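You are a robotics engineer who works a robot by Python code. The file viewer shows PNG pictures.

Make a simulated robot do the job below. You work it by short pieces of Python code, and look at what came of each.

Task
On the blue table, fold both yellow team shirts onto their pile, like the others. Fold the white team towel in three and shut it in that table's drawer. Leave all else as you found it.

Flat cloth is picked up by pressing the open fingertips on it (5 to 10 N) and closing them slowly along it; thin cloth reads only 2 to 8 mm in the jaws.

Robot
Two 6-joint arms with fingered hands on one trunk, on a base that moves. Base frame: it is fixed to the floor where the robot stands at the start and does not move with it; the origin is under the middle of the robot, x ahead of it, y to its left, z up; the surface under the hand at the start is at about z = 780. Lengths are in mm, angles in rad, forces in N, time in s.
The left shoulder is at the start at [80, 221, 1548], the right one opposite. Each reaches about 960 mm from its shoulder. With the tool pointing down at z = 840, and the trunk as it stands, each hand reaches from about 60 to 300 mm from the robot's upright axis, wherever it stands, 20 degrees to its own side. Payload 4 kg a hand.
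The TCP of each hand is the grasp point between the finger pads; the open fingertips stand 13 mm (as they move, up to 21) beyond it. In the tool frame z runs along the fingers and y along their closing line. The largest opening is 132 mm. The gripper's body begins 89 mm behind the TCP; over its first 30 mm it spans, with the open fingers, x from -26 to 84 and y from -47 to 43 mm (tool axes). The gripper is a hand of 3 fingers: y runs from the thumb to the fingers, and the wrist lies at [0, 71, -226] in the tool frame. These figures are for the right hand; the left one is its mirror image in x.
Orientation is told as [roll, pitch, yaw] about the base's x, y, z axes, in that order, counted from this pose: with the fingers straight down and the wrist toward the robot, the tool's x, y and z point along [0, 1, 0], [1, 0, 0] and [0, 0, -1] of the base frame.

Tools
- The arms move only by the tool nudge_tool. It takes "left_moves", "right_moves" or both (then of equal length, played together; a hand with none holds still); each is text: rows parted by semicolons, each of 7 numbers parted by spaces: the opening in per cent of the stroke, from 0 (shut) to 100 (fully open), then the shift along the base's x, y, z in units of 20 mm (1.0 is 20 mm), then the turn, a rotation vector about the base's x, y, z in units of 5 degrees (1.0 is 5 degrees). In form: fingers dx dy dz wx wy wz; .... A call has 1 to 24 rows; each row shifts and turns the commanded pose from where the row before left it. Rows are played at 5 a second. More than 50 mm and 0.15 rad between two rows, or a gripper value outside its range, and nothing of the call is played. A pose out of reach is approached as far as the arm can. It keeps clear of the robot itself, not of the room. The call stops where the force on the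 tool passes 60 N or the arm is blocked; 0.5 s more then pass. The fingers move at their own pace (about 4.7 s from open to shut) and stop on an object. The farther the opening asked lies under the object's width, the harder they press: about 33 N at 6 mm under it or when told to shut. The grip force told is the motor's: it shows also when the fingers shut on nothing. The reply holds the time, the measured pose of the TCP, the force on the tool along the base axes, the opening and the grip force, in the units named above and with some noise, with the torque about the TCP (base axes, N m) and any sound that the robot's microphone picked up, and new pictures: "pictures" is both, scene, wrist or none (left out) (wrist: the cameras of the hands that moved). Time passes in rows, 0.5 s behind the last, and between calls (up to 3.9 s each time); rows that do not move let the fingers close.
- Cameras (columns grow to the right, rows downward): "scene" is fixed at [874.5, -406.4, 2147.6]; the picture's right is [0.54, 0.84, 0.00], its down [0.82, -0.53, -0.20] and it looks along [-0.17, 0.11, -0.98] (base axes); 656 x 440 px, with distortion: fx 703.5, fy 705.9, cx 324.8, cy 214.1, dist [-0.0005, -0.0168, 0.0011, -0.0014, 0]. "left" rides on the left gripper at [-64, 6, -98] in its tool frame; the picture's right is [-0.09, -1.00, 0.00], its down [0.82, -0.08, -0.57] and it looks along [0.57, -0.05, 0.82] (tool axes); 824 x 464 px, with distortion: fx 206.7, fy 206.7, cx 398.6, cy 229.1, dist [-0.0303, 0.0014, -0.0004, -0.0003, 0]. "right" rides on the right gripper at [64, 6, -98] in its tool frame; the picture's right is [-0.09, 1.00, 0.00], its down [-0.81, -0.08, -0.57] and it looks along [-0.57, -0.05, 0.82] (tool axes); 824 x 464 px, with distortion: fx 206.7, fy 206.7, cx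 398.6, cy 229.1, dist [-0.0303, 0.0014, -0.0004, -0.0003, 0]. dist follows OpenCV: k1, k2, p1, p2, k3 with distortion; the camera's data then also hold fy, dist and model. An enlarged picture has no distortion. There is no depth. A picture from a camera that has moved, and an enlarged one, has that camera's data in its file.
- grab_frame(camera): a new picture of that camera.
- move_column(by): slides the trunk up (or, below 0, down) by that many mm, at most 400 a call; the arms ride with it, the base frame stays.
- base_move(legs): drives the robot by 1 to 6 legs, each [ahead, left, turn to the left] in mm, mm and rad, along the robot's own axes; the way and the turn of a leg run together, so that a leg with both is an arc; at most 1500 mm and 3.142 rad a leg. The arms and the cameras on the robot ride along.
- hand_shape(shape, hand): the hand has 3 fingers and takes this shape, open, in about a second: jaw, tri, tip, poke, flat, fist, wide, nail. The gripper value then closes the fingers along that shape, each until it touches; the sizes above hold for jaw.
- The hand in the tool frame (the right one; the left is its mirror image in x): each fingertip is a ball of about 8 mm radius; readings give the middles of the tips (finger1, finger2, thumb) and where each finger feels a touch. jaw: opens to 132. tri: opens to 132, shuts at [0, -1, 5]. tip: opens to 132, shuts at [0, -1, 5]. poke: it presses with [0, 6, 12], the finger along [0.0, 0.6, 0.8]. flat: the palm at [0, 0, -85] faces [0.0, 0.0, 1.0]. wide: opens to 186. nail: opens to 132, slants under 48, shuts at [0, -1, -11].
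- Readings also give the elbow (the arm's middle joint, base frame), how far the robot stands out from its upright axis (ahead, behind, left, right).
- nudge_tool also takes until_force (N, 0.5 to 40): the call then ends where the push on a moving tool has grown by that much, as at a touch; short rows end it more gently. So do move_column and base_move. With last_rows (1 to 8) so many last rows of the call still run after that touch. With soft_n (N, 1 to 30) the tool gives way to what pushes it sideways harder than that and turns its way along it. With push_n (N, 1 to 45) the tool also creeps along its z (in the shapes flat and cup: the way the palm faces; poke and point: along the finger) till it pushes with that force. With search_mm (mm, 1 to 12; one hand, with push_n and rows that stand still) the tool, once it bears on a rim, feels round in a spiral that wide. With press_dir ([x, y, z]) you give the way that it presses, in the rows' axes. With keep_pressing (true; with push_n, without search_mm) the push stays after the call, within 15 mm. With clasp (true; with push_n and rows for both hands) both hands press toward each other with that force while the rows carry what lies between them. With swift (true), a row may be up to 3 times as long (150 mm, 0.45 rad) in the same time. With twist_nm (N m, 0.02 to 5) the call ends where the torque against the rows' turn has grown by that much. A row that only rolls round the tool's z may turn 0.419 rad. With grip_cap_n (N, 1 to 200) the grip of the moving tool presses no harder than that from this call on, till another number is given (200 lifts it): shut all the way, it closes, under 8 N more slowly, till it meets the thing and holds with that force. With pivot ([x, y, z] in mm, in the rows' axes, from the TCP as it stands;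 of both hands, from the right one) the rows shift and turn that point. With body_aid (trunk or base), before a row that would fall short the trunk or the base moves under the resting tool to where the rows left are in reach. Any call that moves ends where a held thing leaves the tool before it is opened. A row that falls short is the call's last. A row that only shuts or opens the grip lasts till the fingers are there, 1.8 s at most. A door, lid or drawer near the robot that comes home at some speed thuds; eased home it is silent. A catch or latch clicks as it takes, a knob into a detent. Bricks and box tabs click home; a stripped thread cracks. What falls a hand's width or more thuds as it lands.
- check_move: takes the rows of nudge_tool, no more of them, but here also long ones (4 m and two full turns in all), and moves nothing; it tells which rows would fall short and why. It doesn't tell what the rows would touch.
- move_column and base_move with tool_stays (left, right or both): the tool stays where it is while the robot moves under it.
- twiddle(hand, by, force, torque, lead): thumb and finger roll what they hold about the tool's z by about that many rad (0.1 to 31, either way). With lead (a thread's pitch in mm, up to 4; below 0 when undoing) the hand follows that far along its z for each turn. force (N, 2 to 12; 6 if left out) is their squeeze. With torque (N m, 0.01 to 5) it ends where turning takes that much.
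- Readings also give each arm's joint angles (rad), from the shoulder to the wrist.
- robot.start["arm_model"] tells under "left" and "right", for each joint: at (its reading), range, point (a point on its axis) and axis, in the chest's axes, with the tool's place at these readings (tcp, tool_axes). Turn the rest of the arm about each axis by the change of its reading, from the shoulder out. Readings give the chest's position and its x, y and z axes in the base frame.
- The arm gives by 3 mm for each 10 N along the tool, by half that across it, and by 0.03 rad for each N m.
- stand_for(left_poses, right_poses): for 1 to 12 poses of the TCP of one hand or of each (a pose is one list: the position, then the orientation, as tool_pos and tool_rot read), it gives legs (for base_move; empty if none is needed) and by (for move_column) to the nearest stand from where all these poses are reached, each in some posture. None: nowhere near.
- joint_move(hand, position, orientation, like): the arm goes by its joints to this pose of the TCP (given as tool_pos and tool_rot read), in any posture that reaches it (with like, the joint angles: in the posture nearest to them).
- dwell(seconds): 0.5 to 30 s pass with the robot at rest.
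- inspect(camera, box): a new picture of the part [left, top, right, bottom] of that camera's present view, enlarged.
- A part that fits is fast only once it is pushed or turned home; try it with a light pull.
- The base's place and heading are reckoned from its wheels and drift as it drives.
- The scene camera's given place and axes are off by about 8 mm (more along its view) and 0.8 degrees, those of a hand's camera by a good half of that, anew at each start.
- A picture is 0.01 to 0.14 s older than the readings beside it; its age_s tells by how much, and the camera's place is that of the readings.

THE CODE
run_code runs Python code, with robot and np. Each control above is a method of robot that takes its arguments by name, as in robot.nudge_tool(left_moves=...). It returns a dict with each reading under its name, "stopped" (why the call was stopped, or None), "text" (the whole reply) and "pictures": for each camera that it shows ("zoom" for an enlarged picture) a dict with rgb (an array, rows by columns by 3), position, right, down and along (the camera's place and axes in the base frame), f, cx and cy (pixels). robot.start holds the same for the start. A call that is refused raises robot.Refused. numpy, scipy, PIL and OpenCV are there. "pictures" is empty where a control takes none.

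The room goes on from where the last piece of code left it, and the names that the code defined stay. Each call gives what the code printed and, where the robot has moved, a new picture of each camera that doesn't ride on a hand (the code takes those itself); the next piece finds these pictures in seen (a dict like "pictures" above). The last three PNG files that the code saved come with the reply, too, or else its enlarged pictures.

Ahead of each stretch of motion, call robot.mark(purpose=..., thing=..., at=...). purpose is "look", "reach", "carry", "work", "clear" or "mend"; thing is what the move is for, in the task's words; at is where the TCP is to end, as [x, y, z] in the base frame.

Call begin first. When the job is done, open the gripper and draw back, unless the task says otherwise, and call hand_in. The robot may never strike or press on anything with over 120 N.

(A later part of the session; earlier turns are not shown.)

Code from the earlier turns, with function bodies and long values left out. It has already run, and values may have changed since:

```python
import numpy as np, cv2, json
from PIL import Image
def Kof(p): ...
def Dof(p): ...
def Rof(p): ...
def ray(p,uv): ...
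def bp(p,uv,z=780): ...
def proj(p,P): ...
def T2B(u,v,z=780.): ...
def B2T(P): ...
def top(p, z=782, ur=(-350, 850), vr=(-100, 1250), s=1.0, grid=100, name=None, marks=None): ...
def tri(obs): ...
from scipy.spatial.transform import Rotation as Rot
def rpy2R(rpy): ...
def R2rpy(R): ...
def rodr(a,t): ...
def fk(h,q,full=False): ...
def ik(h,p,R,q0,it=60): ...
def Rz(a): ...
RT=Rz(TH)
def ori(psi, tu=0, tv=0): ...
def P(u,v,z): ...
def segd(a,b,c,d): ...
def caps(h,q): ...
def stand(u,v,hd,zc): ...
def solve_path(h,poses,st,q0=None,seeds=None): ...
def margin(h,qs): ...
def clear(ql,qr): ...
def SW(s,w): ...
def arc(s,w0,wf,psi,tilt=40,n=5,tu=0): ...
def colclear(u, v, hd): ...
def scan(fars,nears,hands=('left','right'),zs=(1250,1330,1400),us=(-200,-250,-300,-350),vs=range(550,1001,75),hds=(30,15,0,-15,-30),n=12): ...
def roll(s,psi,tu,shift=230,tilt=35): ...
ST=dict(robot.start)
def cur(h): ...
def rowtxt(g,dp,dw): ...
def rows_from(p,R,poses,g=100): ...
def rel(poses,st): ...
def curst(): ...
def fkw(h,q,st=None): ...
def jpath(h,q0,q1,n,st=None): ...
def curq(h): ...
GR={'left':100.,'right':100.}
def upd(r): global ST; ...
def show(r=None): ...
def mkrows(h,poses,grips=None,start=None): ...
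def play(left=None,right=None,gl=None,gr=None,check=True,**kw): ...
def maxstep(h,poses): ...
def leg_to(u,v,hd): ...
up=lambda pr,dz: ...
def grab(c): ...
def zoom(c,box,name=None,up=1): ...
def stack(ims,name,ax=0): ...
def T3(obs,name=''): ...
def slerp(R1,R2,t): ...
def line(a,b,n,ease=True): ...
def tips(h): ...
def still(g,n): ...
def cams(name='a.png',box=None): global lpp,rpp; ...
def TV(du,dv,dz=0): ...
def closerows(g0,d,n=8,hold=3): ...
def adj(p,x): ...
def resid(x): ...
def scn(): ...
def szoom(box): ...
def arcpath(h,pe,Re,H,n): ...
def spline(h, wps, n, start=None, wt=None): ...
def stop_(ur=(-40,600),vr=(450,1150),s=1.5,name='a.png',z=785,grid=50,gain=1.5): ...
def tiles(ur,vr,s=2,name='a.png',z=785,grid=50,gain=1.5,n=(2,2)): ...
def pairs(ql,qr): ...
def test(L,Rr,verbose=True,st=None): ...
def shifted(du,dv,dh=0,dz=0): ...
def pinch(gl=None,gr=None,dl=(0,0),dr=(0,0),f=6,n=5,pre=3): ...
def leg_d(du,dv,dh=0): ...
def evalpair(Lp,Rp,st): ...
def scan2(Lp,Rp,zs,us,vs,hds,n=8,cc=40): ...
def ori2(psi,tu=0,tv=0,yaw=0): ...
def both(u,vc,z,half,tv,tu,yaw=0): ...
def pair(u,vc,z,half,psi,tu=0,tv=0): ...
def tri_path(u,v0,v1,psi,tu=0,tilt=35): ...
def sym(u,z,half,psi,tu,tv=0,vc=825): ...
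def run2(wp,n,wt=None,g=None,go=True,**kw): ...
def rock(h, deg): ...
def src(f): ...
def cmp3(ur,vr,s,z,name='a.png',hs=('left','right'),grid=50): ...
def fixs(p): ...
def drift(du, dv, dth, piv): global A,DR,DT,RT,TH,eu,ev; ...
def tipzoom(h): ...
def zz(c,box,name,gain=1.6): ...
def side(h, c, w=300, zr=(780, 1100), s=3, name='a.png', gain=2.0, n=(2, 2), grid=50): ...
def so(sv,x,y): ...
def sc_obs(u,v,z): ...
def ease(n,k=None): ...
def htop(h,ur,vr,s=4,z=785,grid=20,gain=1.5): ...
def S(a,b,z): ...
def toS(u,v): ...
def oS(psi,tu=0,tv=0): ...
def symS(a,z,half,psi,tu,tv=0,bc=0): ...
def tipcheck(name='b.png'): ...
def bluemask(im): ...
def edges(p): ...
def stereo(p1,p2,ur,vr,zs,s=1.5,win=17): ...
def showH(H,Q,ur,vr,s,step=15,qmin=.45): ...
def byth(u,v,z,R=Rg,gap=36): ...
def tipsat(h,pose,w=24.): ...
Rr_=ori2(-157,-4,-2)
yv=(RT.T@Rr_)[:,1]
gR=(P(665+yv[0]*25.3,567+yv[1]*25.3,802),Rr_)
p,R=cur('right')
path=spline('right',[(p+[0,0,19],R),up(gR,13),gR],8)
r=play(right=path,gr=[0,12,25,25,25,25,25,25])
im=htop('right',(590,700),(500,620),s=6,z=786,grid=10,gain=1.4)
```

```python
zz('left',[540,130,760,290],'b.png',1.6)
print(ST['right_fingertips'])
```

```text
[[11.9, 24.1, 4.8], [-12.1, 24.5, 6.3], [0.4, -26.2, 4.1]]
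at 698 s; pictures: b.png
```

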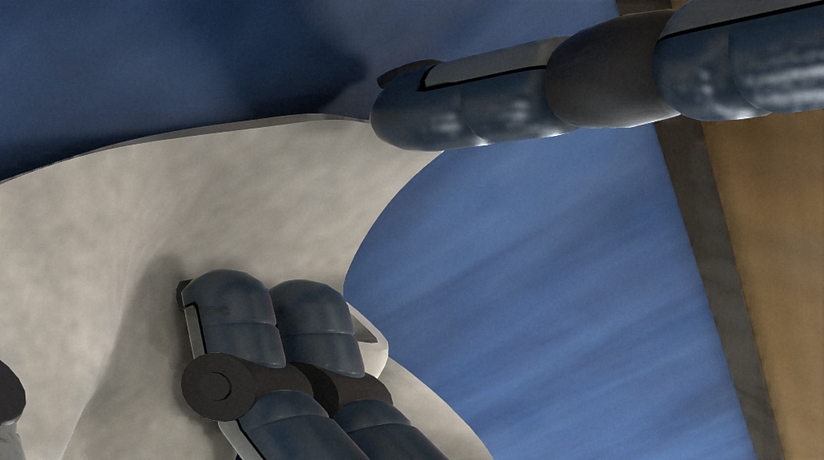

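```python
p,R=cur('right'); q,Q=rock('right',3.5)
rv=Rot.from_matrix(Q@R.T).as_rotvec(); d=q-p+TV(-3,-1,0)
pre='; '.join([rowtxt(25,d/2,rv/2)]*2)+'; '+still(25,3)
rows=pre+'; '+closerows(25,TV(13,5,-2.5),6,3)
print(robot.check_move(right_moves=rows)['text'][:200])
r=upd(robot.nudge_tool(right_moves=rows,push_n=10)); GR['right']=0; show(r)
zz('right',[300,110,520,290],'b.png',1.5); zz('left',[540,130,760,290],'a.png',1.6)
```

```text
every row is in reach
right fingertips at the last pose, as now bent (base frame): [[1004.0, -414.0, 795.0], [1005.0, -390.0, 794.0], [1054.0, -403.0, 789.0]]
left T [549.8 673.7 792.6] z [ 0.04 -0.06 -1.  ] y [-0.48  0.87 -0.07] F [0.6, 0.1, 4.6] w 9.2 ff 32.8 q [-0.3   0.45  0.    1.18  0.57 -1.08  2.25]
right T [651.3 560.3 792.5] z [-0.13 -0.06 -0.99] y [-0.91 -0.39  0.14] F [-3.8, -0.7, 10.8] w 14.6 ff 33.2 q [-0.13  0.83  0.    0.54  0.19 -0.84  2.77]
robot [ -90.  687. 1357.] -0.4 t 701.3 stopped None
   left_mean force [0.45, 0.26, 4.75]
   right_mean force [-3.97, -0.24, 12.02]
   right joints allow a turn about the tool's z of [0.175, -0.175]
   stops so far 1
at 701 s; pictures: scene, b.png, a.png
```

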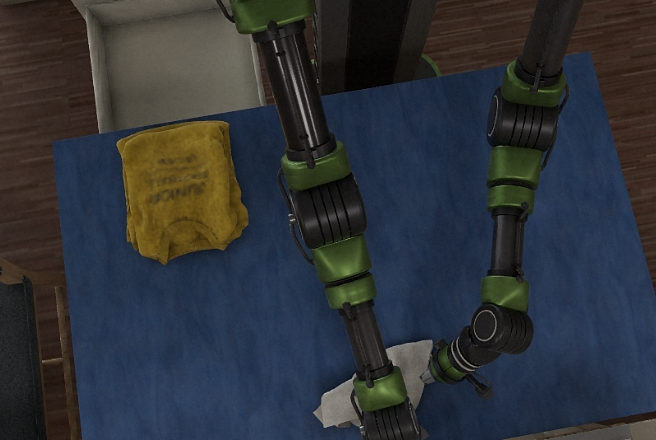

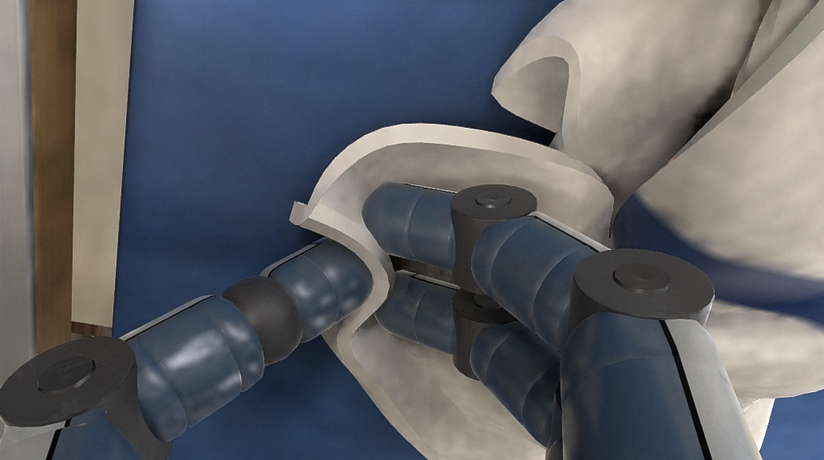

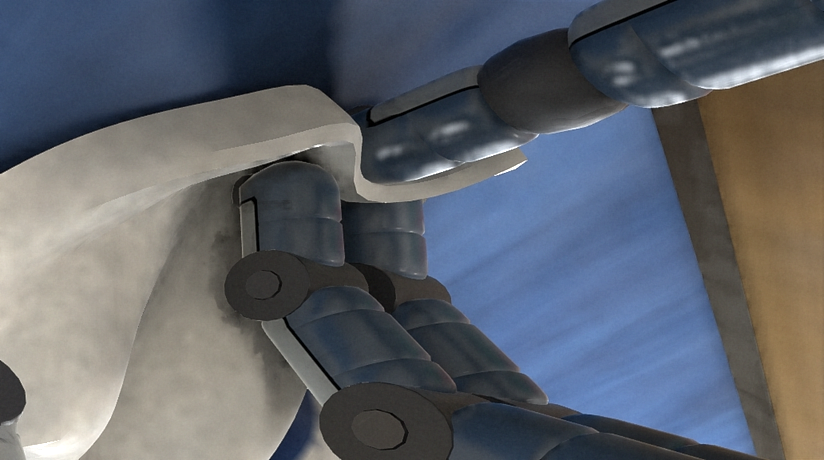

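```python
for psi,tu,tv,u,z in ((150,15,10,430,1080),(150,20,15,430,1100),(155,25,10,440,1120),(160,20,0,440,1100),(145,20,15,440,1120)):
    w1=((P(535,700,900),ori2(128,5,-5)),(P(610,555,900),ori2(-155,0,0)))
    w2=sym(u,z,112,psi,tu,tv,vc=690)
    print(psi,tu,tv,u,z); run2([w1,w2],16,go=False)
```

```text
150 15 10 430 1080
err 0.3 0.3 clear 53 93 margins [1.57 1.37 0.19 2.3  0.38 0.07] [1.74 1.36 0.2  2.48 0.38 0.07]
((np.float64(26.65458880422847), np.float64(0.04491452793055245)), (np.float64(29.00338298582083), np.float64(0.03615078855028463)))
150 20 15 430 1100
err 0.4 0.3 clear 53 93 margins [1.57 1.35 0.14 2.3  0.45 0.08] [1.74 1.35 0.15 2.37 0.45 0.08]
((np.float64(28.023554581260086), np.float64(0.04910345738983088)), (np.float64(30.14205980956068), np.float64(0.047657734198071296)))
155 25 10 440 1120
err 0.3 0.3 clear 53 90 margins [1.57 1.37 0.1  2.3  0.47 0.04] [1.73 1.37 0.11 2.56 0.47 0.04]
((np.float64(29.674800292220713), np.float64(0.05776709566000963)), (np.float64(30.84797892585267), np.float64(0.04893006226289842)))
160 20 0 440 1100
err 2.5 1.7 clear 53 83 margins [1.57 1.41 0.16 2.3  0.38 0.  ] [1.6  1.36 0.17 2.63 0.38 0.  ]
((np.float64(29.29310835908447), np.float64(0.0640397934659994)), (np.float64(29.10179989677887), np.float64(0.03865869186996686)))
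145 20 15 440 1120
err 0.2 0.4 clear 53 102 margins [1.57 1.42 0.17 2.3  0.39 0.12] [1.74 1.37 0.18 2.3  0.39 0.13]
((np.float64(28.466386899423703), np.float64(0.04270771795647946)), (np.float64(31.004950128223), np.float64(0.05047586896776144)))
at 701 s; pictures: none, as the robot has not moved
```

```python
w1=((P(535,700,900),ori2(128,5,-5)),(P(610,555,900),ori2(-155,0,0)))
w2=sym(450,1110,112,145,20,12,vc=690)
robot.mark(purpose='carry',thing='white team towel',at=[float(x) for x in w2[0][0]])
r=run2([w1,w2],18,g=0)
cams('a.png')
sp=scn(); Image.fromarray(sp['rgb']).resize((1312,880),Image.BICUBIC).save('s.png')
```

```text
err 0.3 0.3 clear 53 101 margins [1.57 1.43 0.2  2.3  0.4  0.15] [1.74 1.36 0.21 2.37 0.4  0.16]
left T [ 450.1  803.  1107.1] z [ 0.32 -0.21 -0.92] y [-0.73  0.56 -0.38] F [1.2, 0.0, -0.7] w 9.0 ff 32.6 q [-0.06  0.27  0.    2.38  0.49 -1.62  2.85]
right T [ 448.9  578.  1105.5] z [ 0.33  0.21 -0.92] y [-0.73 -0.56 -0.39] F [-0.3, 0.1, -1.0] w 12.2 ff 33.1 q [-0.07  0.26  0.    2.38  0.49 -1.6   2.84]
robot [ -90.  687. 1357.] -0.4 t 705.4 stopped None
   left joints allow a turn about the tool's z of [0.873, -0.175]
   right joints allow a turn about the tool's z of [0.175, -0.873]
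   stops so far 1
at 708 s; pictures: scene, a.png, s.png
```

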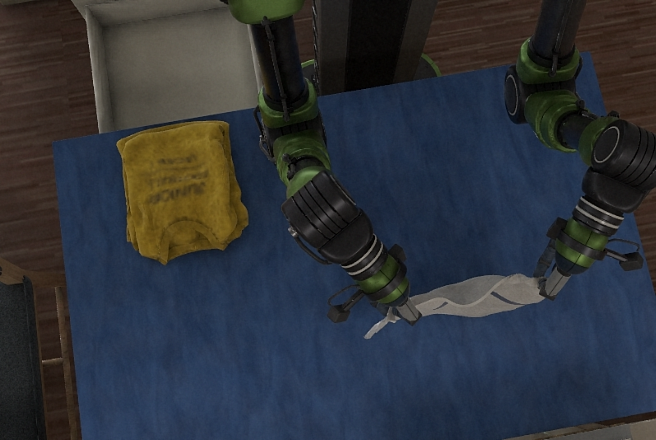

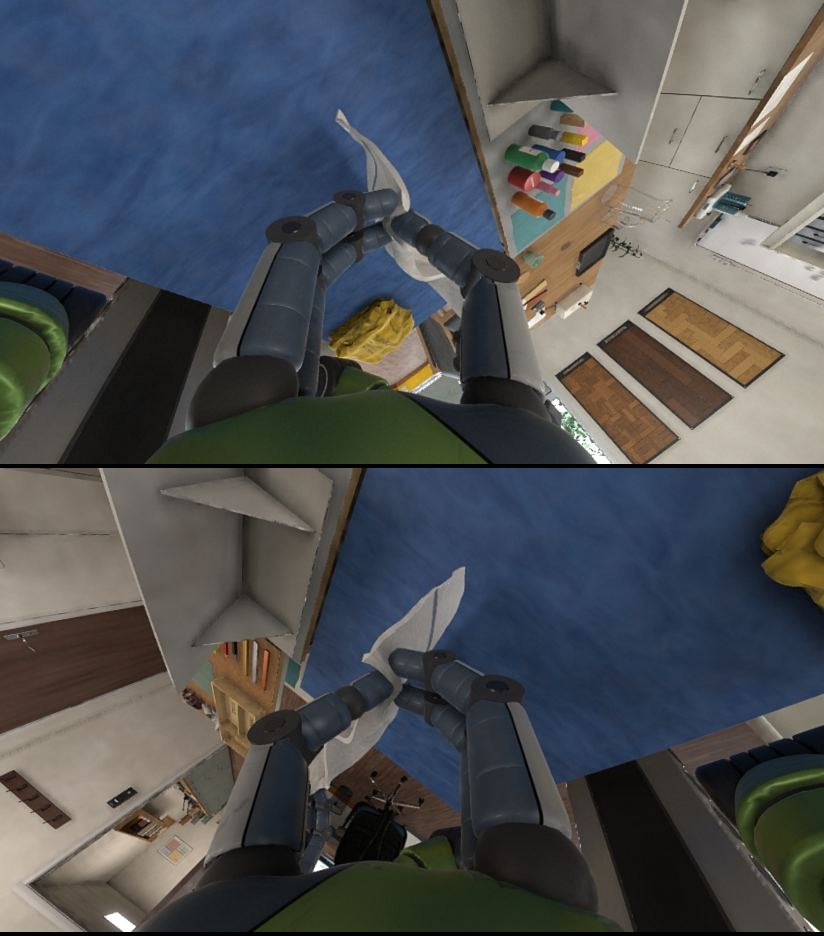

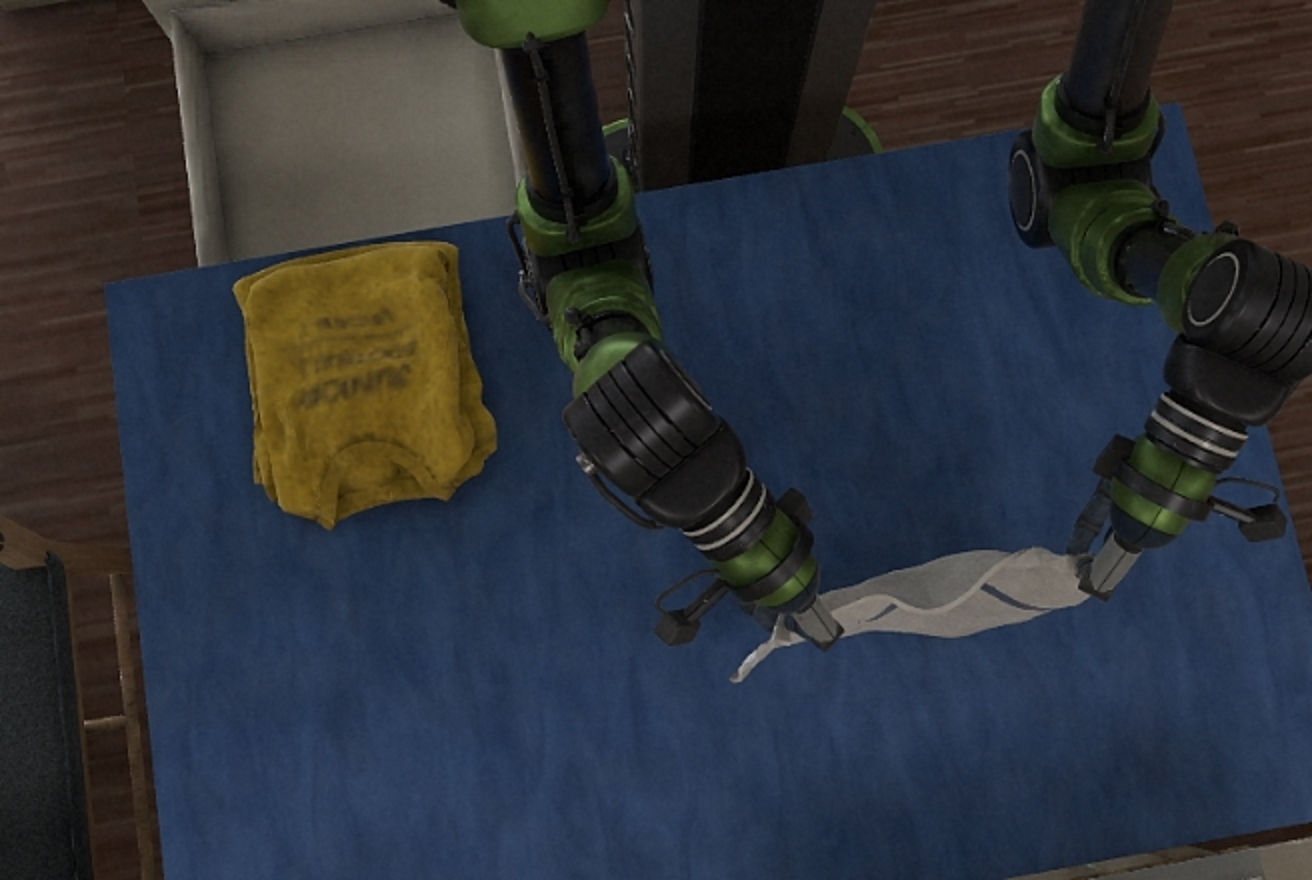

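```python
pl=zz('left',[300,80,480,320],'a.png',1.5)
pr=zz('right',[290,80,490,340],'b.png',1.5)
ps=zz('scene',[350,240,570,360],'c.png',1.6)
print(pl['rgb'].shape,pr['rgb'].shape,ps['rgb'].shape)
```

```text
(460, 824, 3) (460, 824, 3) (444, 656, 3)
at 709 s; pictures: a.png, b.png, c.png
```

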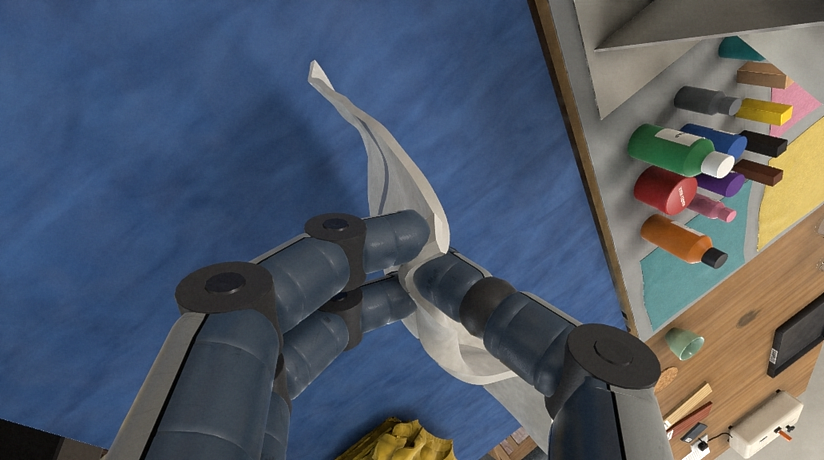

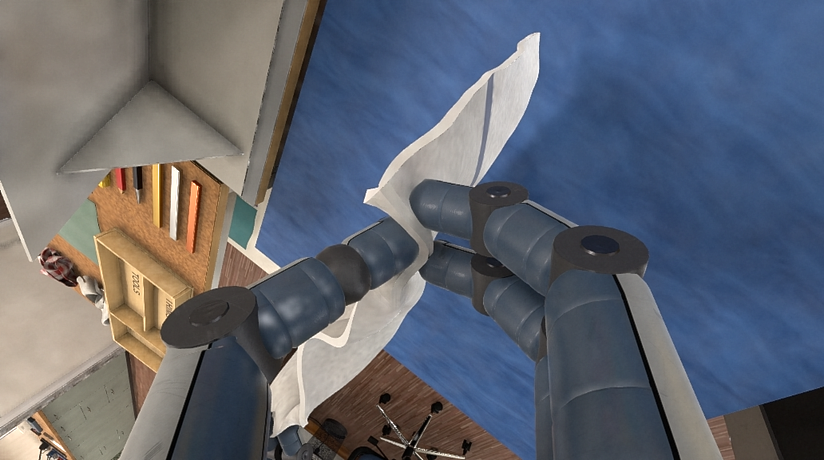

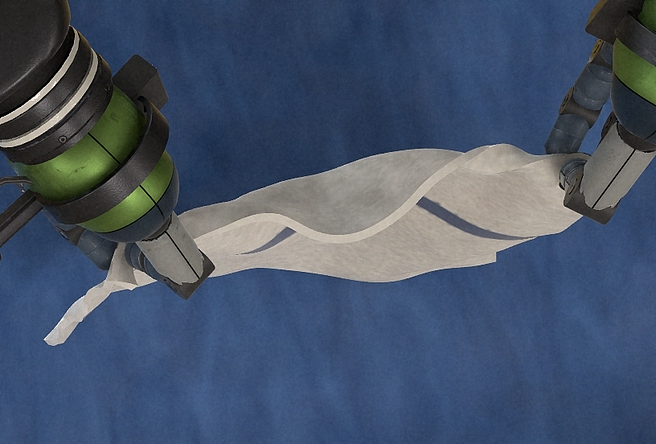

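```python
a=T3([(pr,(538,34)),(ps,(50,343))],'right lower')
b=T3([(pl,(314,62)),(ps,(496,261))],'left lower')
print(np.linalg.norm(a-b))
c=T3([(pr,(365,198)),(ps,(135,287))],'right upper')
```

```text
right lower [487.5 545.4 832.5] [1.8 1.8]
left lower [482.7 823.9 842.4] [2.1 2.1]
278.67292886688756
right upper [ 472.2  573.9 1108.9] [2.9 2.9]
at 709 s; pictures: none, as the robot has not moved
```

```python
V=690
def wpA(ub=345,zb=1085,tub=12,ps=140):
    return [sym(ub,zb,120,ps,tub,14,vc=V),sym(410,1050,124,143,8,10,vc=V),sym(500,1005,125,148,2,6,vc=V),sym(570,935,125,153,-4,3,vc=V),sym(610,860,125,157,-8,0,vc=V),sym(622,815,125,158,-10,0,vc=V)]
for a in ((345,1085,12,140),(360,1080,12,138),(370,1080,10,138),(340,1075,15,135)):
    print(a); run2(wpA(*a),24,go=False)
```

```text
(345, 1085, 12, 140)
err 16.1 11.3 clear 140 75 margins [1.76 1.25 0.   2.25 0.24 0.11] [1.75 1.26 0.   2.24 0.24 0.12]
((np.float64(29.549139546921964), np.float64(0.03744797712379563)), (np.float64(29.592290878105803), np.float64(0.037444164574225544)))
(360, 1080, 12, 138)
err 0.4 0.4 clear 140 80 margins [1.76 1.27 0.02 2.22 0.26 0.14] [1.75 1.27 0.03 2.21 0.26 0.15]
((np.float64(25.85664241861087), np.float64(0.04864043906986238)), (np.float64(25.517997761201478), np.float64(0.048619074710439365)))
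(370, 1080, 10, 138)
err 0.4 0.4 clear 140 87 margins [1.76 1.31 0.06 2.21 0.24 0.13] [1.75 1.31 0.07 2.21 0.24 0.14]
((np.float64(23.467870389583364), np.float64(0.04771693731219657)), (np.float64(23.460557490456488), np.float64(0.04770167085051989)))
(340, 1075, 15, 135)
err 25.9 21.0 clear 140 63 margins [1.76 1.18 0.   2.19 0.29 0.15] [1.75 1.19 0.   2.19 0.29 0.15]
((np.float64(30.174334402215504), np.float64(0.059463654965630205)), (np.float64(29.88931244356423), np.float64(0.05939613997833289)))
at 709 s; pictures: none, as the robot has not moved
```

```python
def wpB(ue=330,ps=150,tue=18,tv=8):
    return [sym(600,1085,124,150,20,6,vc=V),sym(560,1045,125,150,20,6,vc=V),sym(470,985,125,ps,20,tv,vc=V),sym(385,895,125,ps,tue,tv,vc=V),sym(ue,815,125,ps,tue,tv,vc=V)]
for a in ((330,150,18,8),(330,145,18,10),(330,150,10,5),(340,155,10,0)):
    print(a); run2(wpB(*a),24,go=False)
st=curst()
for nm,pp in (('f1',sym(520,815,125,160,-32,0,vc=V)),('f1b',sym(520,815,125,150,-32,0,vc=V)),('g2',sym(595,795,115,155,-8,0,vc=V)),('g2b',sym(595,795,115,10,8,0,vc=V)),('f2',sym(420,825,115,150,32,0,vc=V)),('f2b',sym(420,825,115,10,32,0,vc=V))):
    e=evalpair([pp[0]],[pp[1]],st); print(nm,None if e is None else (e[:3],e[3].round(2)))
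```

```text
(330, 150, 18, 8)
err 0.4 0.4 clear 161 36 margins [1.73 0.71 0.26 2.38 0.41 0.17] [1.73 0.71 0.26 2.37 0.43 0.17]
((np.float64(34.239840269011374), np.float64(0.020729298577937566)), (np.float64(34.430869729054514), np.float64(0.02065726870917202)))
(330, 145, 18, 10)
err 0.4 0.4 clear 161 33 margins [1.79 0.72 0.26 2.21 0.41 0.17] [1.78 0.72 0.26 2.21 0.43 0.17]
((np.float64(34.77655554949636), np.float64(0.023886194945999407)), (np.float64(34.97102791214339), np.float64(0.023925547086477365)))
(330, 150, 10, 5)
err 0.4 0.4 clear 159 38 margins [1.7  0.79 0.26 2.38 0.41 0.17] [1.7  0.8  0.26 2.37 0.43 0.17]
((np.float64(35.08510506743961), np.float64(0.03115061511311282)), (np.float64(35.281610104860995), np.float64(0.031201163960495264)))
(340, 155, 10, 0)
err 0.4 0.4 clear 140 40 margins [1.61 0.82 0.26 2.38 0.41 0.09] [1.61 0.83 0.27 2.37 0.43 0.1 ]
((np.float64(35.69512034337323), np.float64(0.032104387176494886)), (np.float64(35.89576649170291), np.float64(0.03215493602387725)))
f1 ((140, 191, np.float64(0.04)), array([[-0.11,  0.65,  0.  ,  0.92,  0.21, -1.43,  2.96]]))
f1b ((140, 197, np.float64(0.21)), array([[-0.1 ,  0.66,  0.  ,  0.88,  0.32, -1.45,  2.79]]))
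g2 ((120, 173, np.float64(0.21)), array([[-0.13,  0.58,  0.  ,  0.99,  0.24, -1.05,  2.79]]))
g2b None
f2 ((120, 42, np.float64(0.33)), array([[-0.26, -0.3 ,  0.  ,  1.97,  0.17, -0.47,  2.67]]))
f2b ((62, 51, np.float64(0.02)), array([[-0.24,  0.02,  0.  ,  1.87,  0.15, -1.98,  0.45]]))
at 709 s; pictures: none, as the robot has not moved
```

```python
wp=wpB(330,152,14,5)
robot.mark(purpose='carry',thing='white team towel',at=[float(x) for x in wp[-1][0][0]])
r=run2([wp[0]],9,g=0)
ps=zz('scene',[350,300,600,440],'c.png',1.6)
cams('a.png',[280,60,520,340])
```

```text
err 0.4 0.4 clear 161 111 margins [1.79 1.44 0.24 2.38 0.41 0.16] [1.78 1.44 0.24 2.38 0.42 0.17]
left T [ 599.4  814.4 1085.2] z [ 0.34 -0.11 -0.93] y [-0.8   0.5  -0.35] F [0.1, 0.5, -0.2] w 9.0 ff 32.5 q [-0.07  0.5   0.    1.9   0.35 -1.39  2.77]
right T [ 600.1  566.2 1086. ] z [ 0.34  0.11 -0.93] y [-0.79 -0.5  -0.35] F [-0.4, 1.0, -0.5] w 12.2 ff 32.8 q [-0.09  0.51  0.    1.89  0.35 -1.38  2.77]
robot [ -90.  687. 1357.] -0.4 t 711.1 stopped None
   left joints allow a turn about the tool's z of [1.222, -0.175]
   right joints allow a turn about the tool's z of [0.175, -1.222]
   stops so far 1
at 713 s; pictures: scene, c.png, a.png
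```

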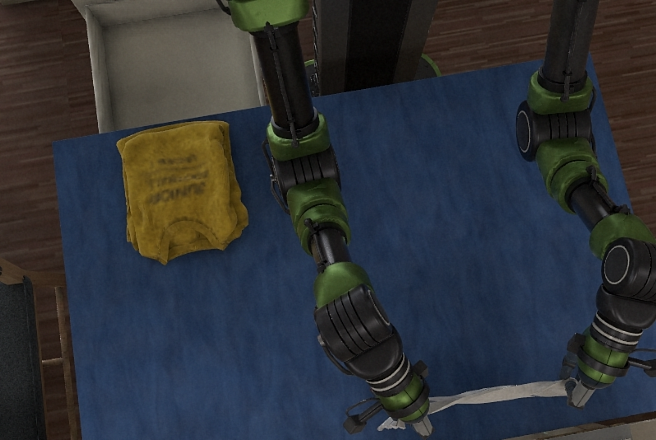

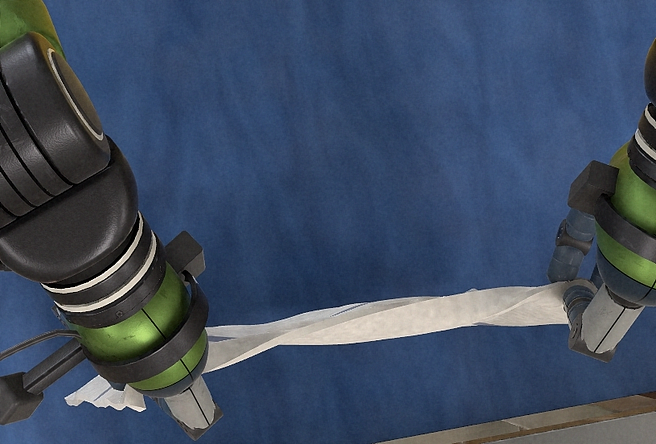

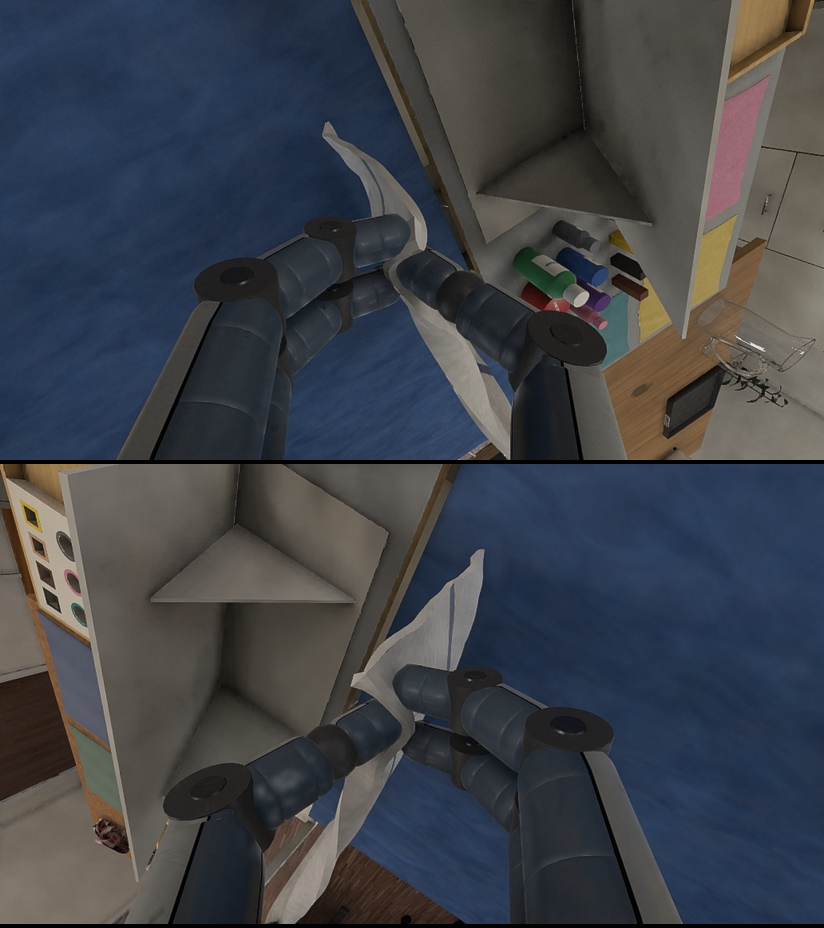

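```python
wp=[sym(578,1056,124,150,20,6,vc=V),sym(520,1035,124,150,20,6,vc=V),sym(440,985,124,151,18,6,vc=V),sym(365,900,124,152,14,5,vc=V),sym(315,818,124,152,10,5,vc=V)]
r=run2(wp,20,g=0)
im=tiles((240,680),(470,910),s=2,name='b.png',z=786,grid=50,gain=1.4)
cams('a.png')
```

```text
err 0.2 0.2 clear 157 38 margins [1.68 0.74 0.27 2.51 0.64 0.21] [1.67 0.75 0.27 2.51 0.65 0.21]
left T [314.5 813.7 817.6] z [ 0.18 -0.09 -0.98] y [-0.86  0.47 -0.19] F [0.2, 0.3, 0.2] w 9.0 ff 33.1 q [-0.19 -0.41  0.    2.17  0.29 -0.91  2.76]
right T [314.9 565.8 818.3] z [ 0.17  0.09 -0.98] y [-0.86 -0.47 -0.19] F [-0.5, -0.8, 0.3] w 12.1 ff 33.0 q [-0.2  -0.4   0.    2.17  0.3  -0.92  2.76]
robot [ -90.  687. 1357.] -0.4 t 717.4 stopped None
   left joints allow a turn about the tool's z of [1.571, 0.0]
   right joints allow a turn about the tool's z of [0.0, -1.571]
   stops so far 1
at 717 s; pictures: scene, b.png, a.png
```

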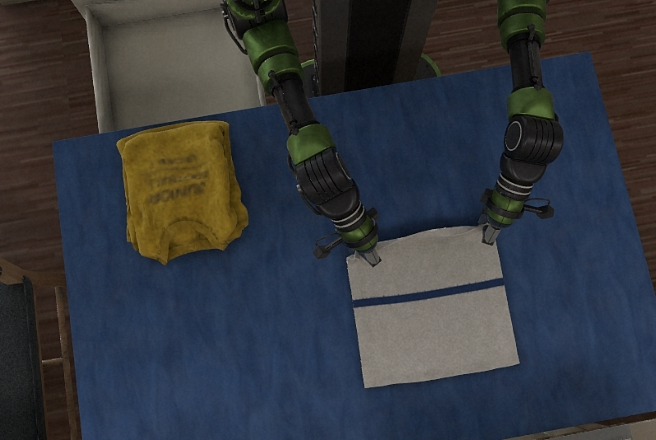

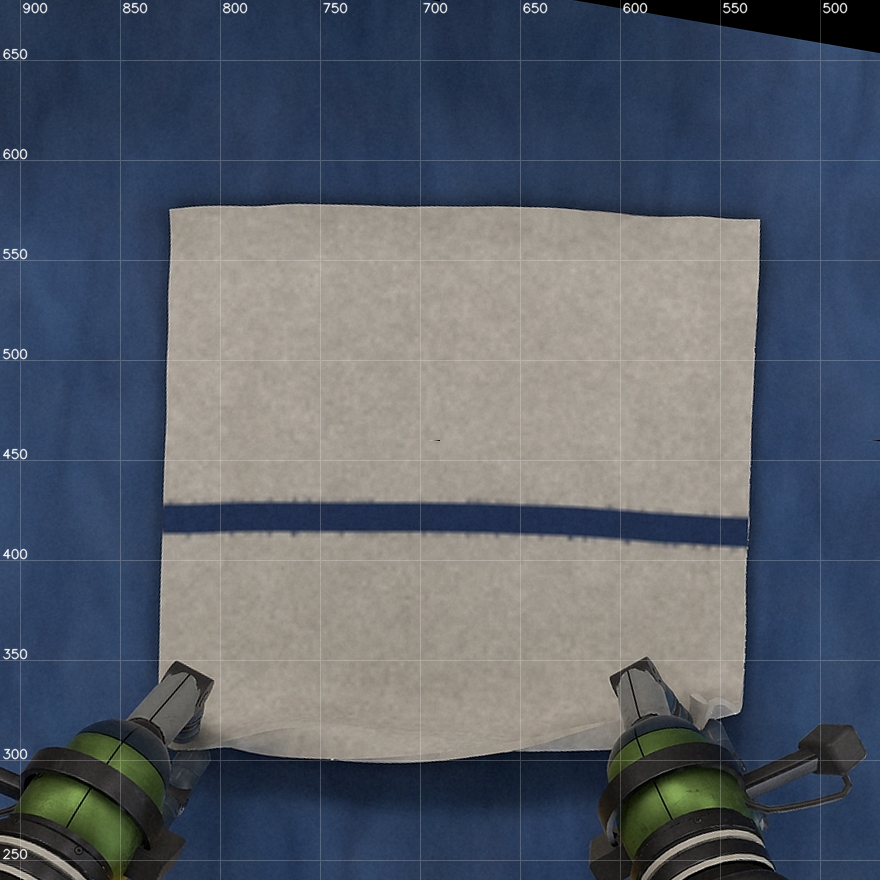

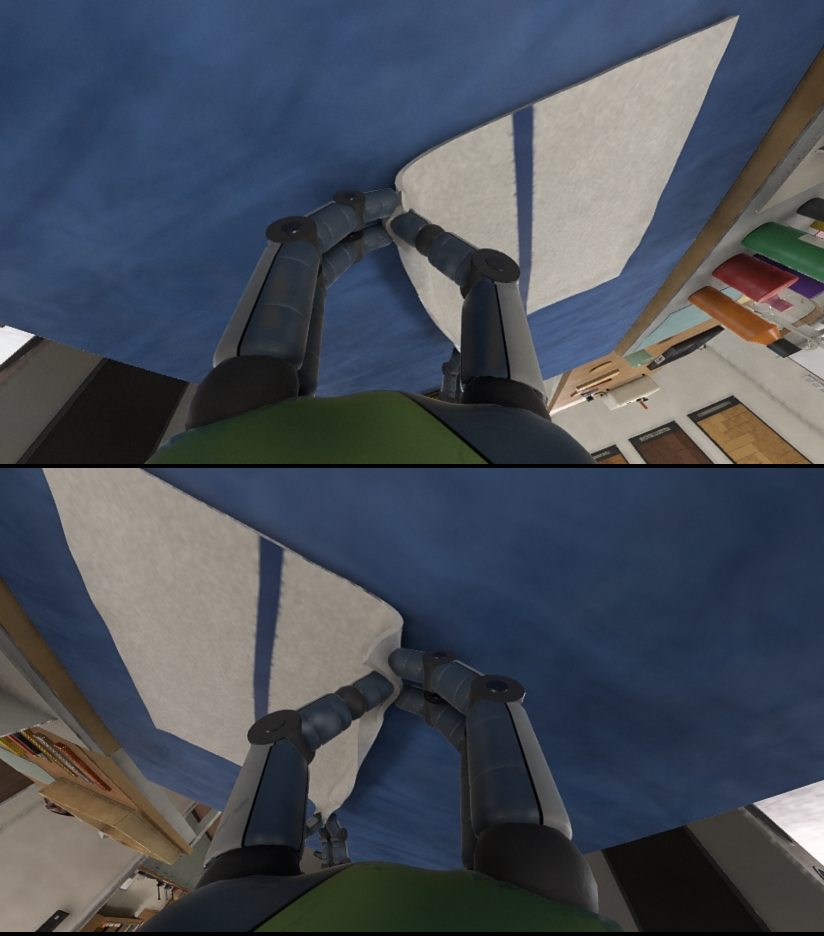

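```python
def pair(u,z,tu,sk=0,half=124,psi=154,tv=3,vc=690):
    a,b=sym(u,z,half,psi,tu,tv,vc=vc); return (a[0]+TV(sk/2,0),a[1]),(b[0]-TV(sk/2,0),b[1])
wp=[pair(332,858,4,2),pair(372,872,-10,5,vc=689),pair(412,850,-26,9,vc=688),pair(430,815,-36,11,vc=687)]
robot.mark(purpose='work',thing='white team towel',at=[float(x) for x in wp[-1][0][0]])
r=run2(wp,16,g=0)
im=tiles((300,640),(480,880),s=2.2,name='b.png',z=788,grid=50,gain=1.4)
cams('a.png',[260,60,620,340])
```

```text
err 0.2 0.4 clear 150 39 margins [1.67 0.77 0.35 2.54 0.36 0.04] [1.67 0.77 0.36 2.54 0.34 0.04]
left T [435.9 811.4 815.5] z [-0.59 -0.05 -0.81] y [-0.74  0.44  0.51] F [-0.5, 0.9, -0.4] w 8.5 ff 33.2 q [-0.1   0.4   0.    1.31  0.32 -1.64  2.95]
right T [424.6 563.2 814.2] z [-0.58  0.05 -0.81] y [-0.74 -0.44  0.51] F [-0.4, 0.1, 1.2] w 12.2 ff 32.8 q [-0.11  0.37  0.    1.35  0.32 -1.65  2.95]
robot [ -90.  687. 1357.] -0.4 t 721.1 stopped None
   left joints allow a turn about the tool's z of [1.222, 0.0]
   right joints allow a turn about the tool's z of [0.0, -1.222]
   stops so far 1
at 721 s; pictures: scene, b.png, a.png
```

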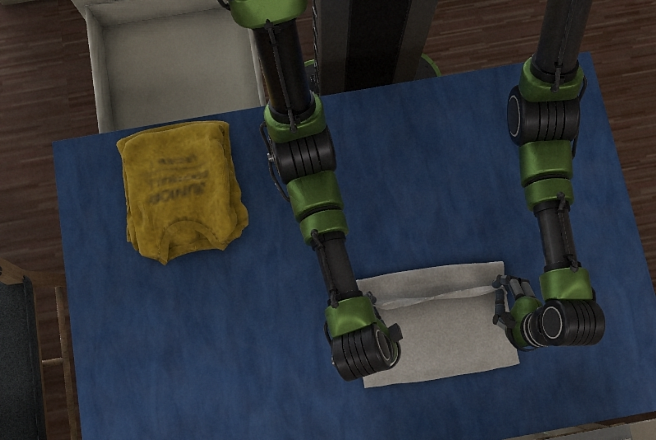

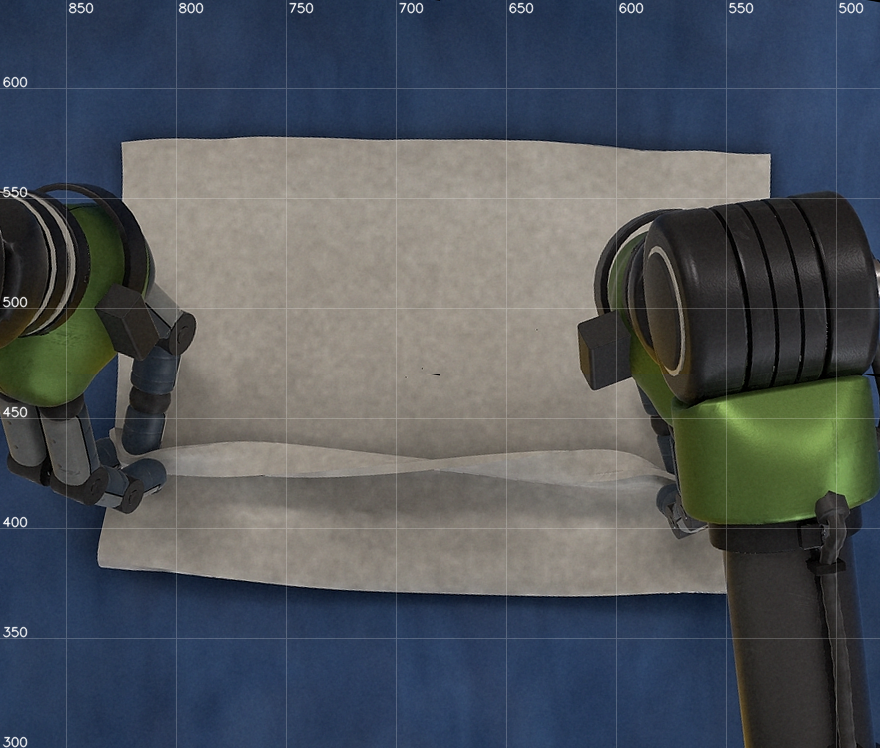

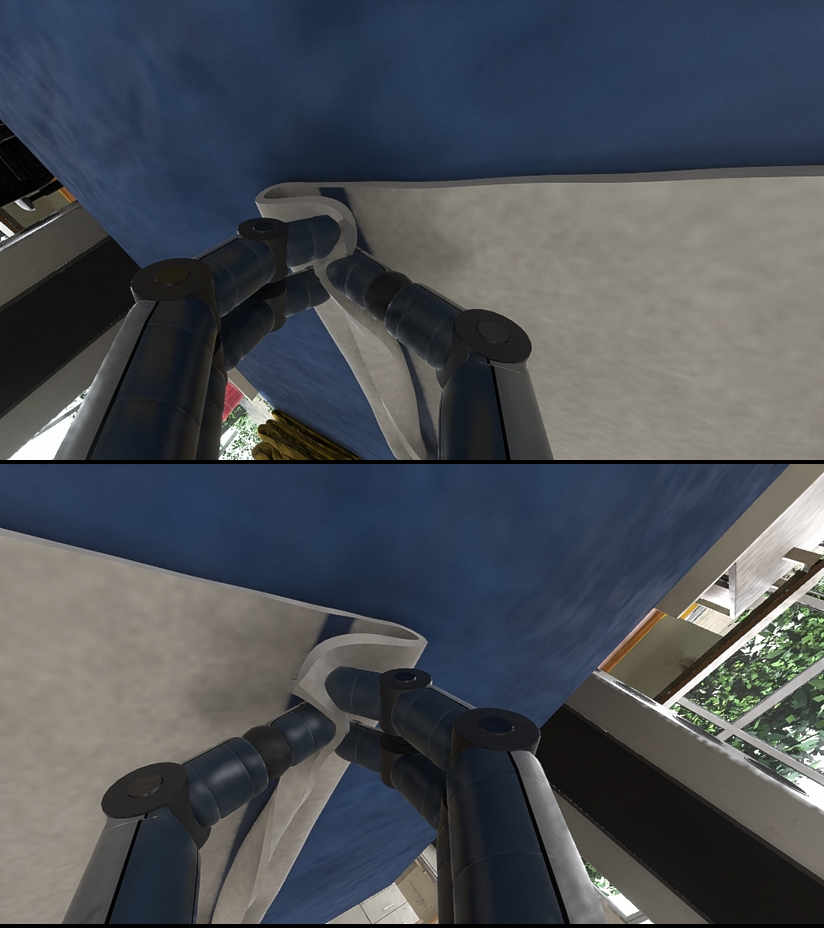

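```python
def byth2(u,v,z,R,w):   # TCP such that the thumb tip is over (u,v)
    yv=(RT.T@R)[:,1]; k=9+w/2
    return (P(u+yv[0]*k,v+yv[1]*k,z),R)
RL=ori2(162,-7,-2); RR=ori2(-162,-7,2)
g2L=byth2(583,786,802,RL,35); g2R=byth2(579,569,802,RR,35)
print([B2T(x).round() for x in tipsat('left',g2L,35)],[B2T(x).round() for x in tipsat('right',g2R,35)])
l0,r0=cur('left'),cur('right')
def ofs(pr,du,dz,dv=0): return (pr[0]+TV(du,dv,dz),pr[1])
robot.mark(purpose='clear',thing='white team towel',at=[float(x) for x in up(g2L,35)[0]])
L=[ofs(l0,2,-2),ofs(l0,5,-4),ofs(l0,8,-6),ofs(l0,10,-6)]; Rr=[ofs(r0,3,-2),ofs(r0,7,-4),ofs(r0,11,-5),ofs(r0,14,-5)]
L+=spline('left',[ofs(l0,42,30),(P(520,800,862),ori2(158,-20,-2)),up(g2L,35)],12,start=L[-1])
Rr+=spline('right',[ofs(r0,46,30),(P(515,560,862),ori2(-158,-20,2)),up(g2R,35)],12,start=Rr[-1])
print(test(L,Rr),maxstep('left',L))
g=[10,14,17,18]+[20,22,24,27]+[27]*8
r=play(L,Rr,g,g); show(r)
im=tiles((300,640),(480,880),s=2.2,name='b.png',z=788,grid=50,gain=1.4)
cams('a.png')
```

```text
[array([537., 813., 799.]), array([530., 790., 801.]), array([583., 786., 795.])] [array([533., 542., 799.]), array([526., 565., 801.]), array([579., 569., 795.])]
err 1.9 0.4 clear 131 132 margins [1.71 1.57 1.12 2.54 0.37 0.  ] [1.75 1.54 1.16 2.54 0.36 0.04]
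(np.float64(1.873965830640495), np.float64(0.37876138776418317), np.float64(131.22650814441874), np.float64(131.93597766670348)) (np.float64(17.951460014353664), np.float64(0.07150869943320706))
left T [558.  794.2 836.4] z [-0.12 -0.04 -0.99] y [-0.95  0.31  0.11] F [0.0, 0.8, -0.5] w 35.5 ff 0.0 q [-0.16  0.43  0.    1.36  0.15 -1.21  3.01]
right T [554.2 560.7 836.7] z [-0.13  0.03 -0.99] y [-0.94 -0.31  0.11] F [-0.1, -0.6, 0.8] w 34.7 ff 0.0 q [-0.12  0.42  0.    1.38  0.18 -1.23  2.96]
robot [ -90.  687. 1357.] -0.4 t 725.1 stopped None
   left joints allow a turn about the tool's z of [2.094, 0.0]
   right joints allow a turn about the tool's z of [0.0, -2.269]
   stops so far 1
at 725 s; pictures: scene, b.png, a.png
```

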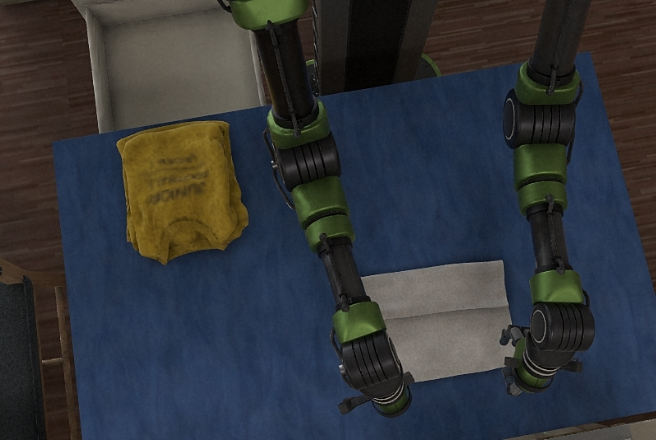

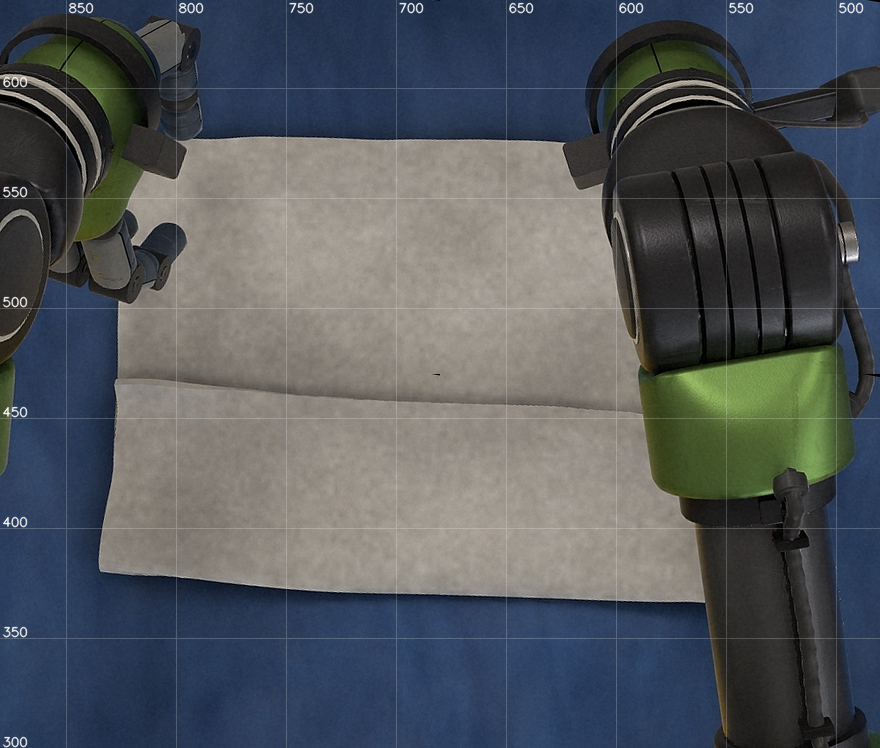

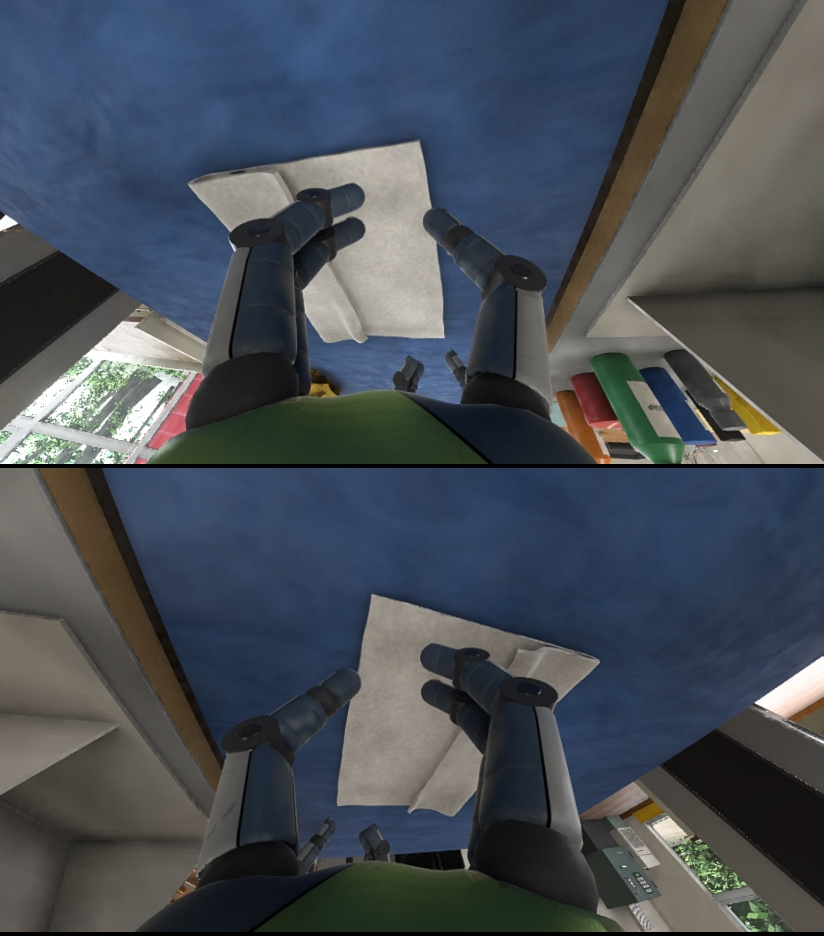

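```python
a=htop('left',(360,620),(740,860),s=3.5,z=785,grid=20,gain=1.4); b=htop('right',(360,620),(500,620),s=3.5,z=785,grid=20,gain=1.4)
Image.fromarray(np.concatenate([a,b],1)).save('a.png')
pl=zoom('left',[180,130,340,230]); pr=zoom('right',[470,140,620,240])
stack([np.clip(p['rgb'].astype(float)*1.4,0,255).astype(np.uint8) for p in (pl,pr)],'b.png')
```

```text
at 725 s; pictures: a.png, b.png
```

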